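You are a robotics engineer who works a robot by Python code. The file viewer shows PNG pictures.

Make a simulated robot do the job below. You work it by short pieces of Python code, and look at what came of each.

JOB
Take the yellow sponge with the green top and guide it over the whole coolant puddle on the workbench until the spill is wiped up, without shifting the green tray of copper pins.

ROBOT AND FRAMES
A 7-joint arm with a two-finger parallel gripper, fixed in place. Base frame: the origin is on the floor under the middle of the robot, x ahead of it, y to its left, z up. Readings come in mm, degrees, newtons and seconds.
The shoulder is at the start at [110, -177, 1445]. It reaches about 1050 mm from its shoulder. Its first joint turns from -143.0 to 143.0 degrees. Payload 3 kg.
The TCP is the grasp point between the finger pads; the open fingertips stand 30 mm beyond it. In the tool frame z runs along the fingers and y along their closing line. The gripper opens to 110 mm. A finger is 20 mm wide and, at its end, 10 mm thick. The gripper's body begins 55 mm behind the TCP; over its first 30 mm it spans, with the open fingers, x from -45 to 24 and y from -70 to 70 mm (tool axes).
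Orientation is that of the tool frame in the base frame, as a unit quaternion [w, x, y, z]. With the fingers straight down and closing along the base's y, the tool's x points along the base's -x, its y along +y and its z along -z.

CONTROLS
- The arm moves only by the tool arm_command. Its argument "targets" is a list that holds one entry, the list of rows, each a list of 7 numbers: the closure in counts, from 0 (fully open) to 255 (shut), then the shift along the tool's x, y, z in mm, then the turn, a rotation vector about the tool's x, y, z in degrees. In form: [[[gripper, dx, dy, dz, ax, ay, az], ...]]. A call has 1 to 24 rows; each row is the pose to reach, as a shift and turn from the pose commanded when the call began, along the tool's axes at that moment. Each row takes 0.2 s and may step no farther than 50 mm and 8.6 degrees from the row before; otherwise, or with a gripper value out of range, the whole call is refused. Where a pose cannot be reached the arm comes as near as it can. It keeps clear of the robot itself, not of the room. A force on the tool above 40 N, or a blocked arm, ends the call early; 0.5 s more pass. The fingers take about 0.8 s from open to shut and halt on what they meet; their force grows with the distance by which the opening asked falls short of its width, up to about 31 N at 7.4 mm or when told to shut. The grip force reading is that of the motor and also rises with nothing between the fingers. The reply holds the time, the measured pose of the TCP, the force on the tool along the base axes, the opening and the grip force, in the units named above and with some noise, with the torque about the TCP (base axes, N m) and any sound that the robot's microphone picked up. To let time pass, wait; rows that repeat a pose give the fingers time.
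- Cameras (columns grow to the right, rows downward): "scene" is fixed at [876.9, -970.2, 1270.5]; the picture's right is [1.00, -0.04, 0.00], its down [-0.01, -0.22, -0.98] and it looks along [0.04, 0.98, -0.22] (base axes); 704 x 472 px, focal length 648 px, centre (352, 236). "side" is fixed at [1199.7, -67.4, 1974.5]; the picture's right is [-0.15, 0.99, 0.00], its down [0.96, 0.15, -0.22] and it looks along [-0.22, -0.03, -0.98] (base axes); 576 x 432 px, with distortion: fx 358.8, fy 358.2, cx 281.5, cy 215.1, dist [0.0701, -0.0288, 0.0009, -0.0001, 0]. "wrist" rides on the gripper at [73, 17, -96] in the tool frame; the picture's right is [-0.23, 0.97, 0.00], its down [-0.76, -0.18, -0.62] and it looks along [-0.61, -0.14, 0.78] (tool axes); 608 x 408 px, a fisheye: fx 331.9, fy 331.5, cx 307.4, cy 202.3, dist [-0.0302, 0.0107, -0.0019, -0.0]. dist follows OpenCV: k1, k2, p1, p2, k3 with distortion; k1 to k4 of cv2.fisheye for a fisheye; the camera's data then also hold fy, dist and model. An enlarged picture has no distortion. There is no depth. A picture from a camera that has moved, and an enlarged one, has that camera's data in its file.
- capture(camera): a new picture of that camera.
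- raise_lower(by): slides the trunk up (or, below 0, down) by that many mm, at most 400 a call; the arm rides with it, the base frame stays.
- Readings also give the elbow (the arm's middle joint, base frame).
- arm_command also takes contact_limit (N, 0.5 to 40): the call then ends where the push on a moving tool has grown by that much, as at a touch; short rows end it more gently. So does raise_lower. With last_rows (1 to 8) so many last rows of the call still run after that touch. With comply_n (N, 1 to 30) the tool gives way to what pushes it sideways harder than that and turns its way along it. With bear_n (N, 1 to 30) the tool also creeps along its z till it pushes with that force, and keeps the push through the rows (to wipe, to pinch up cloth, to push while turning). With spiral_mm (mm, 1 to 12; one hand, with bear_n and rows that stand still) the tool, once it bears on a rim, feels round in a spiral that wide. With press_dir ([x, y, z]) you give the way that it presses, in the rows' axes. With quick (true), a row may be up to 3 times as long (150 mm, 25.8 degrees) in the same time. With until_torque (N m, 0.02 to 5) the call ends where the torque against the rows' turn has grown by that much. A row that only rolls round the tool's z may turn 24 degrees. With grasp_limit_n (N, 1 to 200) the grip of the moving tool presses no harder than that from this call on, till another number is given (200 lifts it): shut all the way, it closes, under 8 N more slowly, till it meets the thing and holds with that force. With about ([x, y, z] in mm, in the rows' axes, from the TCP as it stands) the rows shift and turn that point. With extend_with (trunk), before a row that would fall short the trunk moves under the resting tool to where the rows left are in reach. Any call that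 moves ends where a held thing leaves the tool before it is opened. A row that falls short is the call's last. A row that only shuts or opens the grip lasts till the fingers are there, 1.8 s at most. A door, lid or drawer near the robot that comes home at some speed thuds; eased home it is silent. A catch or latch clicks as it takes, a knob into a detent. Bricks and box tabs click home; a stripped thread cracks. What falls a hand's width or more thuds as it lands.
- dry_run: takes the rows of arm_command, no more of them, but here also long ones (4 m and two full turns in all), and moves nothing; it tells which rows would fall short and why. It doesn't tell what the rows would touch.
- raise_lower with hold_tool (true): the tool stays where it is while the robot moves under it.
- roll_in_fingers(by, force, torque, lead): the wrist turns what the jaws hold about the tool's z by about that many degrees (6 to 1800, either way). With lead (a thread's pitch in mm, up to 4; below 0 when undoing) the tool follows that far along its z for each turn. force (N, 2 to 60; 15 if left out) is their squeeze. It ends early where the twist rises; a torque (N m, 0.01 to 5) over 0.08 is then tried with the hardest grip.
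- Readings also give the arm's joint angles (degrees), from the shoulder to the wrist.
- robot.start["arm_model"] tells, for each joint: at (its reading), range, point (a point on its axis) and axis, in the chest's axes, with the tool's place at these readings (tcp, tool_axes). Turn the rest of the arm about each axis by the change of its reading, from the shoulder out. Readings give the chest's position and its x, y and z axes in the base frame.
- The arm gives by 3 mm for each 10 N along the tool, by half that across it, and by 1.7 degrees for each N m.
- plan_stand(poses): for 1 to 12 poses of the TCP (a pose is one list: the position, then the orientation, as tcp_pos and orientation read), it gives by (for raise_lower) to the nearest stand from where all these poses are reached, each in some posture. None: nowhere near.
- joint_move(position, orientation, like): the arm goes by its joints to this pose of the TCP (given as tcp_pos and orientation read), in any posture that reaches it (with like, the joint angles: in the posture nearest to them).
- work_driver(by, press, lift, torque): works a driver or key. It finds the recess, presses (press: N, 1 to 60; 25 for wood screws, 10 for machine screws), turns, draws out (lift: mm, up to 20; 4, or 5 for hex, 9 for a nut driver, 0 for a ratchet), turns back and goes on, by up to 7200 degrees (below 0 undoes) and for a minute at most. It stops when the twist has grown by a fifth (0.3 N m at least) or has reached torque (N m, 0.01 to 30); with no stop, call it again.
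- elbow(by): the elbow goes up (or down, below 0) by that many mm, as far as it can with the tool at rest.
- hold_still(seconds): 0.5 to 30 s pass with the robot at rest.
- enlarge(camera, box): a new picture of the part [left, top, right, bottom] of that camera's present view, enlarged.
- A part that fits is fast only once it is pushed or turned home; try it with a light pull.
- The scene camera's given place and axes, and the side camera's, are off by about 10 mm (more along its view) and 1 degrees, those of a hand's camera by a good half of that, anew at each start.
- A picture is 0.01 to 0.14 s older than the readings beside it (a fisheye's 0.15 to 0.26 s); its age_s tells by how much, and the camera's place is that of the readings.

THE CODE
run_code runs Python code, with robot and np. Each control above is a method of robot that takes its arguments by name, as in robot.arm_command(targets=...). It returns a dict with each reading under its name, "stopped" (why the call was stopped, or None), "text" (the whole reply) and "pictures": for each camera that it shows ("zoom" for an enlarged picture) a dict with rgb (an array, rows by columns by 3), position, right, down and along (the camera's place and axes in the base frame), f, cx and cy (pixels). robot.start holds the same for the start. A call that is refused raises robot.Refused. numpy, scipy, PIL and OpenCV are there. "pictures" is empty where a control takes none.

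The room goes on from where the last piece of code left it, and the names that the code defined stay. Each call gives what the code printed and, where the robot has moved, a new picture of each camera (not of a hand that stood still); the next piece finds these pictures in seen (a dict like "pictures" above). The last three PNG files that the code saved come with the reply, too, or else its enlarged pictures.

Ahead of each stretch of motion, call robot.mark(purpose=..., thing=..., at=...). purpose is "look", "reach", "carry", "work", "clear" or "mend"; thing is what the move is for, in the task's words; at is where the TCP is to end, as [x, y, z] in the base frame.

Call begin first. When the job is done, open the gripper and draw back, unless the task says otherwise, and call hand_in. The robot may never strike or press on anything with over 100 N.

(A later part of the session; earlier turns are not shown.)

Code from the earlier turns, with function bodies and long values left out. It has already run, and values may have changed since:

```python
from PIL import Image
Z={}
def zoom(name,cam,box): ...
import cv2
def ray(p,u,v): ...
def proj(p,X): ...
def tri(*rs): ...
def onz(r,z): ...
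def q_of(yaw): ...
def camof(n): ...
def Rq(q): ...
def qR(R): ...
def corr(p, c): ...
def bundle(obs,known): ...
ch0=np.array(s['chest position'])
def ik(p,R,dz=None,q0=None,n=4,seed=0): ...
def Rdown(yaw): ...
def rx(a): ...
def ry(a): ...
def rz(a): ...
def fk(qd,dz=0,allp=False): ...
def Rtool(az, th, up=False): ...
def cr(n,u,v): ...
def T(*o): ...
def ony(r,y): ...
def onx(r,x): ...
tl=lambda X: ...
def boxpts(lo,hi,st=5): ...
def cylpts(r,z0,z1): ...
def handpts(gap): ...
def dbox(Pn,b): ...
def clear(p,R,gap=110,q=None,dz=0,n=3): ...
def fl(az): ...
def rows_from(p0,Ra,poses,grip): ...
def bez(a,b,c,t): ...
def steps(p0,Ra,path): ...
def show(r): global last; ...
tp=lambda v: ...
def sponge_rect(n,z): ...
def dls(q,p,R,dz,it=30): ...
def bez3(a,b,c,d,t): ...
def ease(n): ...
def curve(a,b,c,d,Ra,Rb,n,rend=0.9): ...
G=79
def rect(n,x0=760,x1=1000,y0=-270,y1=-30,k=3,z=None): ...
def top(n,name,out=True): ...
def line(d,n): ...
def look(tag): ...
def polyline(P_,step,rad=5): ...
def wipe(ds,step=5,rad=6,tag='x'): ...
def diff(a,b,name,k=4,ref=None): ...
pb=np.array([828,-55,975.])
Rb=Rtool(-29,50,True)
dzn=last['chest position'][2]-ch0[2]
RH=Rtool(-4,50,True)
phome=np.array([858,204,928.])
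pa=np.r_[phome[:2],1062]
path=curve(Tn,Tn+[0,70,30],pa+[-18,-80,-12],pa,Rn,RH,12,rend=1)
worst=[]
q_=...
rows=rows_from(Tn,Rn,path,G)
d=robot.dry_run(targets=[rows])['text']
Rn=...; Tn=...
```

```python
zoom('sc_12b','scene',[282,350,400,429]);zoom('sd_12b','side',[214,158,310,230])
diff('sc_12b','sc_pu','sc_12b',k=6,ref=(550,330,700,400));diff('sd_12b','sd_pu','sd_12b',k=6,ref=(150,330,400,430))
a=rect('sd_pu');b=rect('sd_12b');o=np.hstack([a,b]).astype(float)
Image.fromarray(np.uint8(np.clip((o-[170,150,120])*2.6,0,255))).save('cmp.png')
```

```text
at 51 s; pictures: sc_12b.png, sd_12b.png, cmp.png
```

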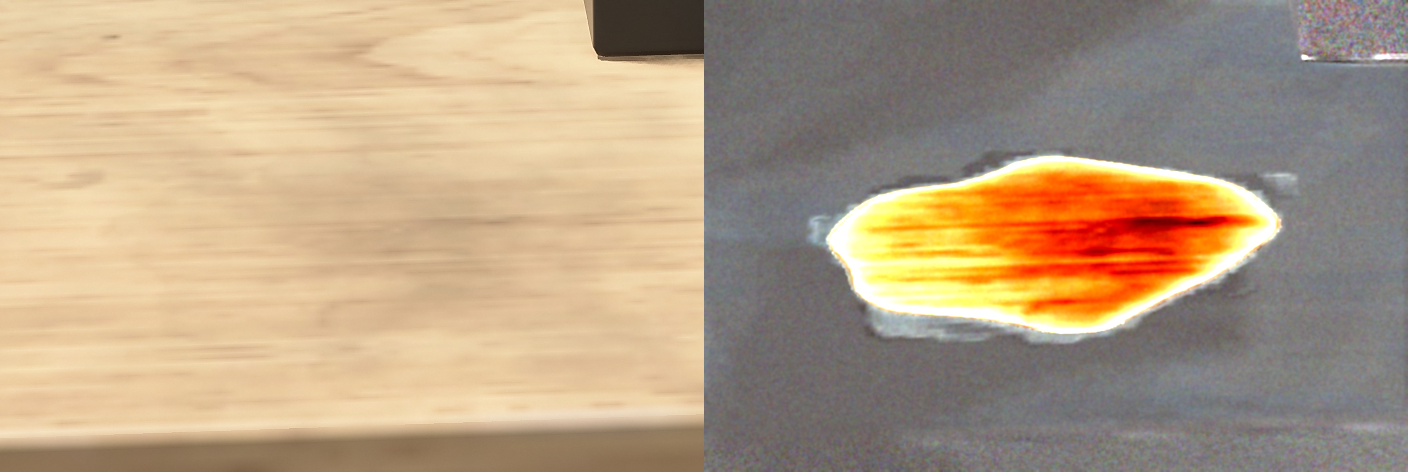

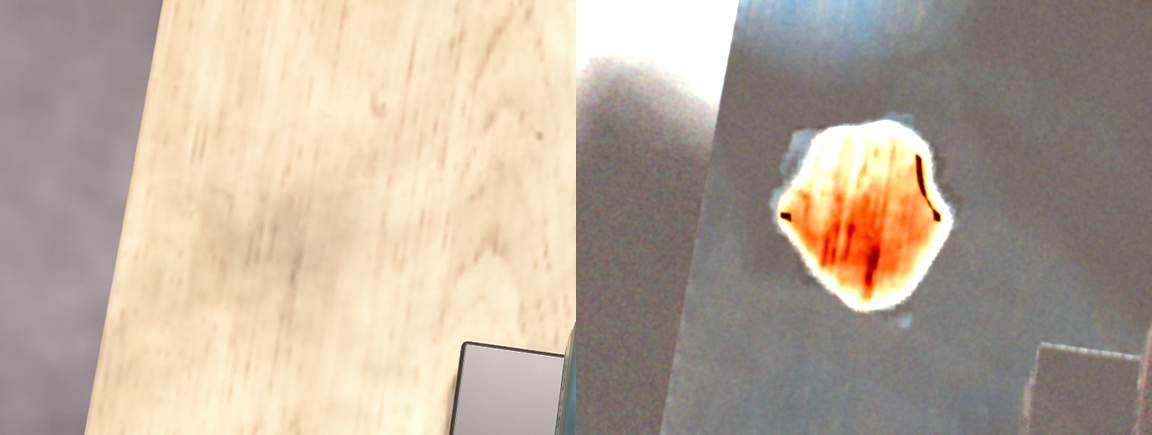

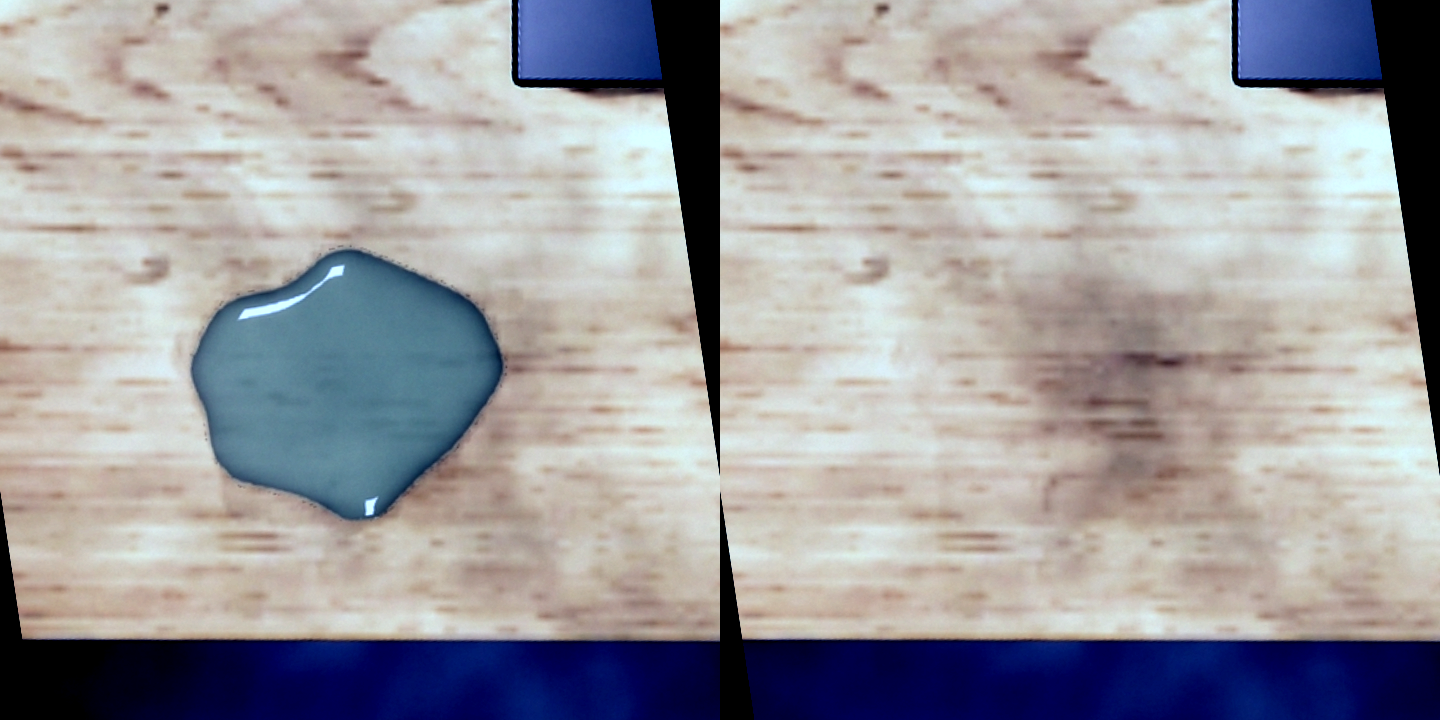

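```python
Tn=np.array(last['tcp_pos']);Rn=Rq(last['orientation'])
pe=Tn+[-45,-20,125]
path=curve(Tn,Tn+[0,0,50],pe+[20,10,-35],pe,Rn,Rn,9,rend=1)
rows=[[40,0,0,0,0,0,0],[0,0,0,0,0,0,0]]+rows_from(Tn,Rn,path,0)
d=robot.dry_run(targets=[rows])['text'];print(d)
if d.startswith('every'):
    robot.mark(purpose='clear',thing='yellow sponge with the green top',at=pe.round(1).tolist())
    r=robot.arm_command(targets=[rows]);show(r)
    zoom('sd_spE','side',[332,174,428,246]);print(sponge_rect('sd_spE',909),sponge_rect('sd_sp',909))
    zoom('sd_stE','side',[200,300,350,400]);diff('sd_stE','sd_st','sd_stE',k=2)
    zoom('sc_midE','scene',[180,150,540,440]);diff('sc_midE','sc_mid','sc_midE',k=2)
```

```text
every row is in reach
time_s: 53.4
tcp_pos: [813.3, 184.1, 1053.6]
orientation: [0.013, 0.906, -0.029, 0.422]
force: [0.6, 0.6, 0.3]
wrist_torque: [0.01, 0.04, 0.0]
finger_gap: 109.5
grasp_force: 0.0
joint angles: [-16.7, 27.5, -15.7, 11.6, -39.9, -30.3, -145.0]
elbow: [475.6, 80.9, 1100.8]
joints allow a turn about the tool's z of: [320.0, -50.0]
trunk travel left (down, up): [-557.0, 333.0]
chest position: [1.7, 0.0, 1165.6]
chest axes: [[1.0, -0.0001, -0.0021], [0.0001, 1.0, 0.0002], [0.0021, -0.0002, 1.0]]
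lean 49.95 az -3.6 closing line [-0.064, -0.998, -0.001]
((877.43896484375, 204.6385498046875), (95.29100036621094, 65.05915069580078), 85.51881408691406) ((881.557373046875, 206.98492431640625), (95.37407684326172, 65.3205337524414), 81.53348541259766)
at 53 s; pictures: scene, wrist, side, sd_spE.png, sd_stE.png, sc_midE.png
```

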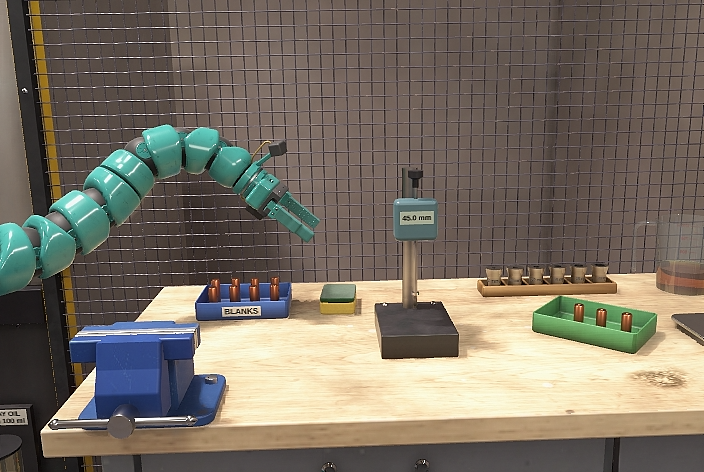

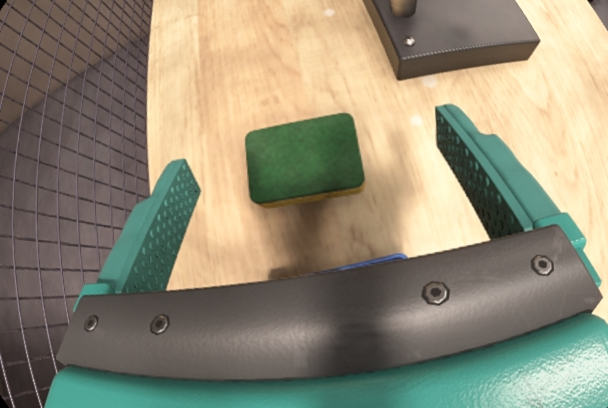

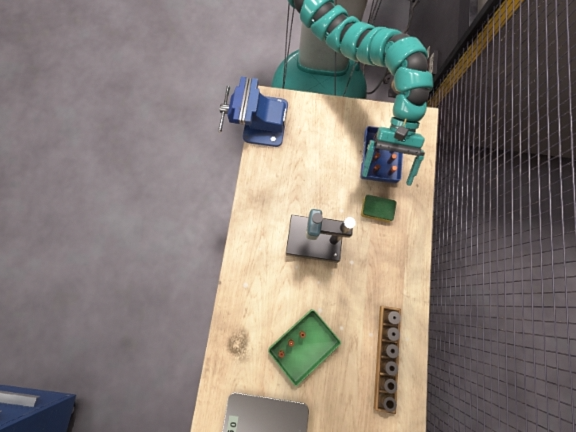

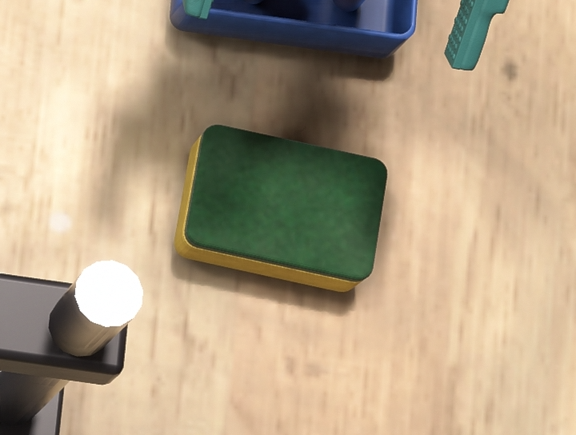

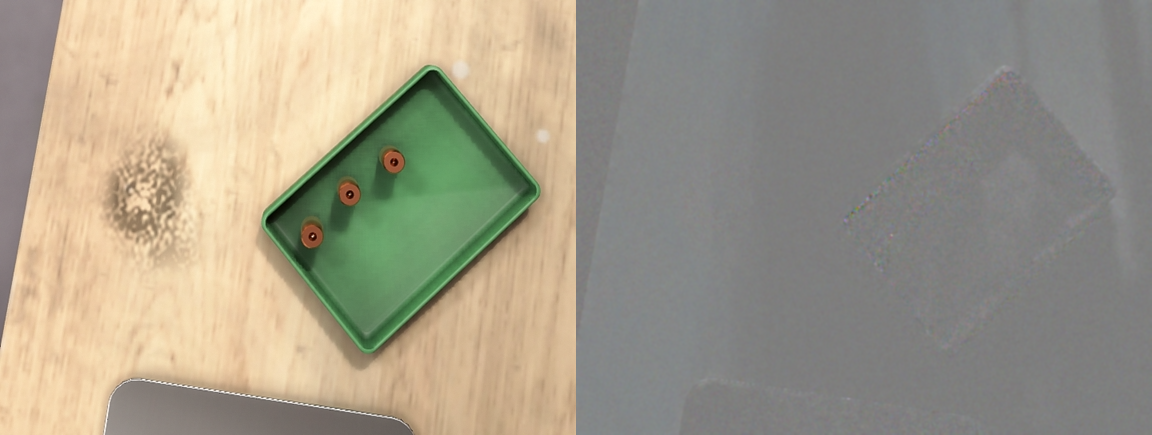

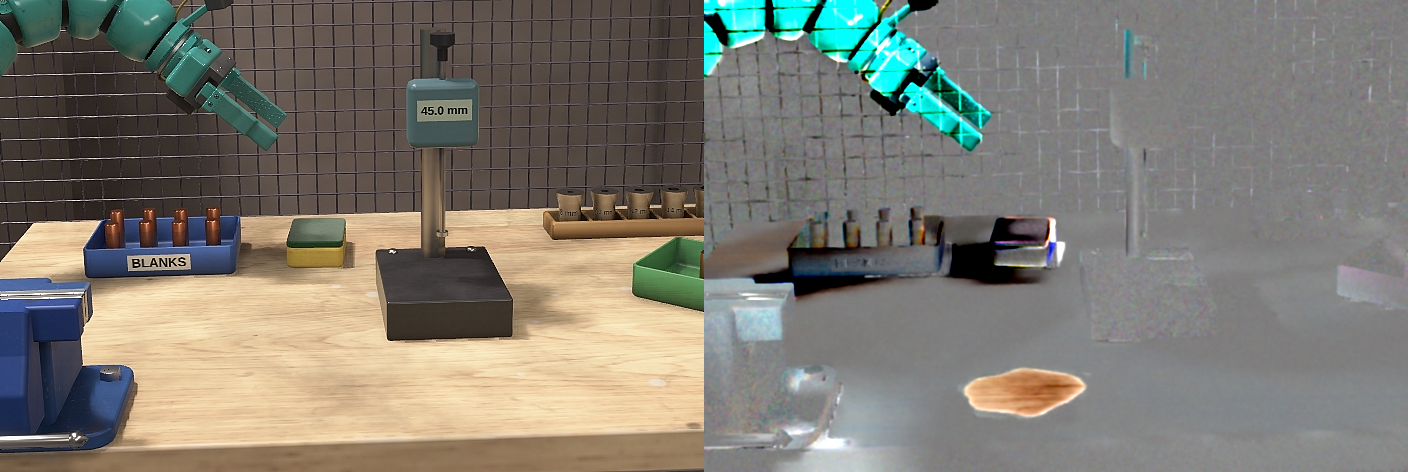

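Request:
hand_in()

```text
Handed in.
```

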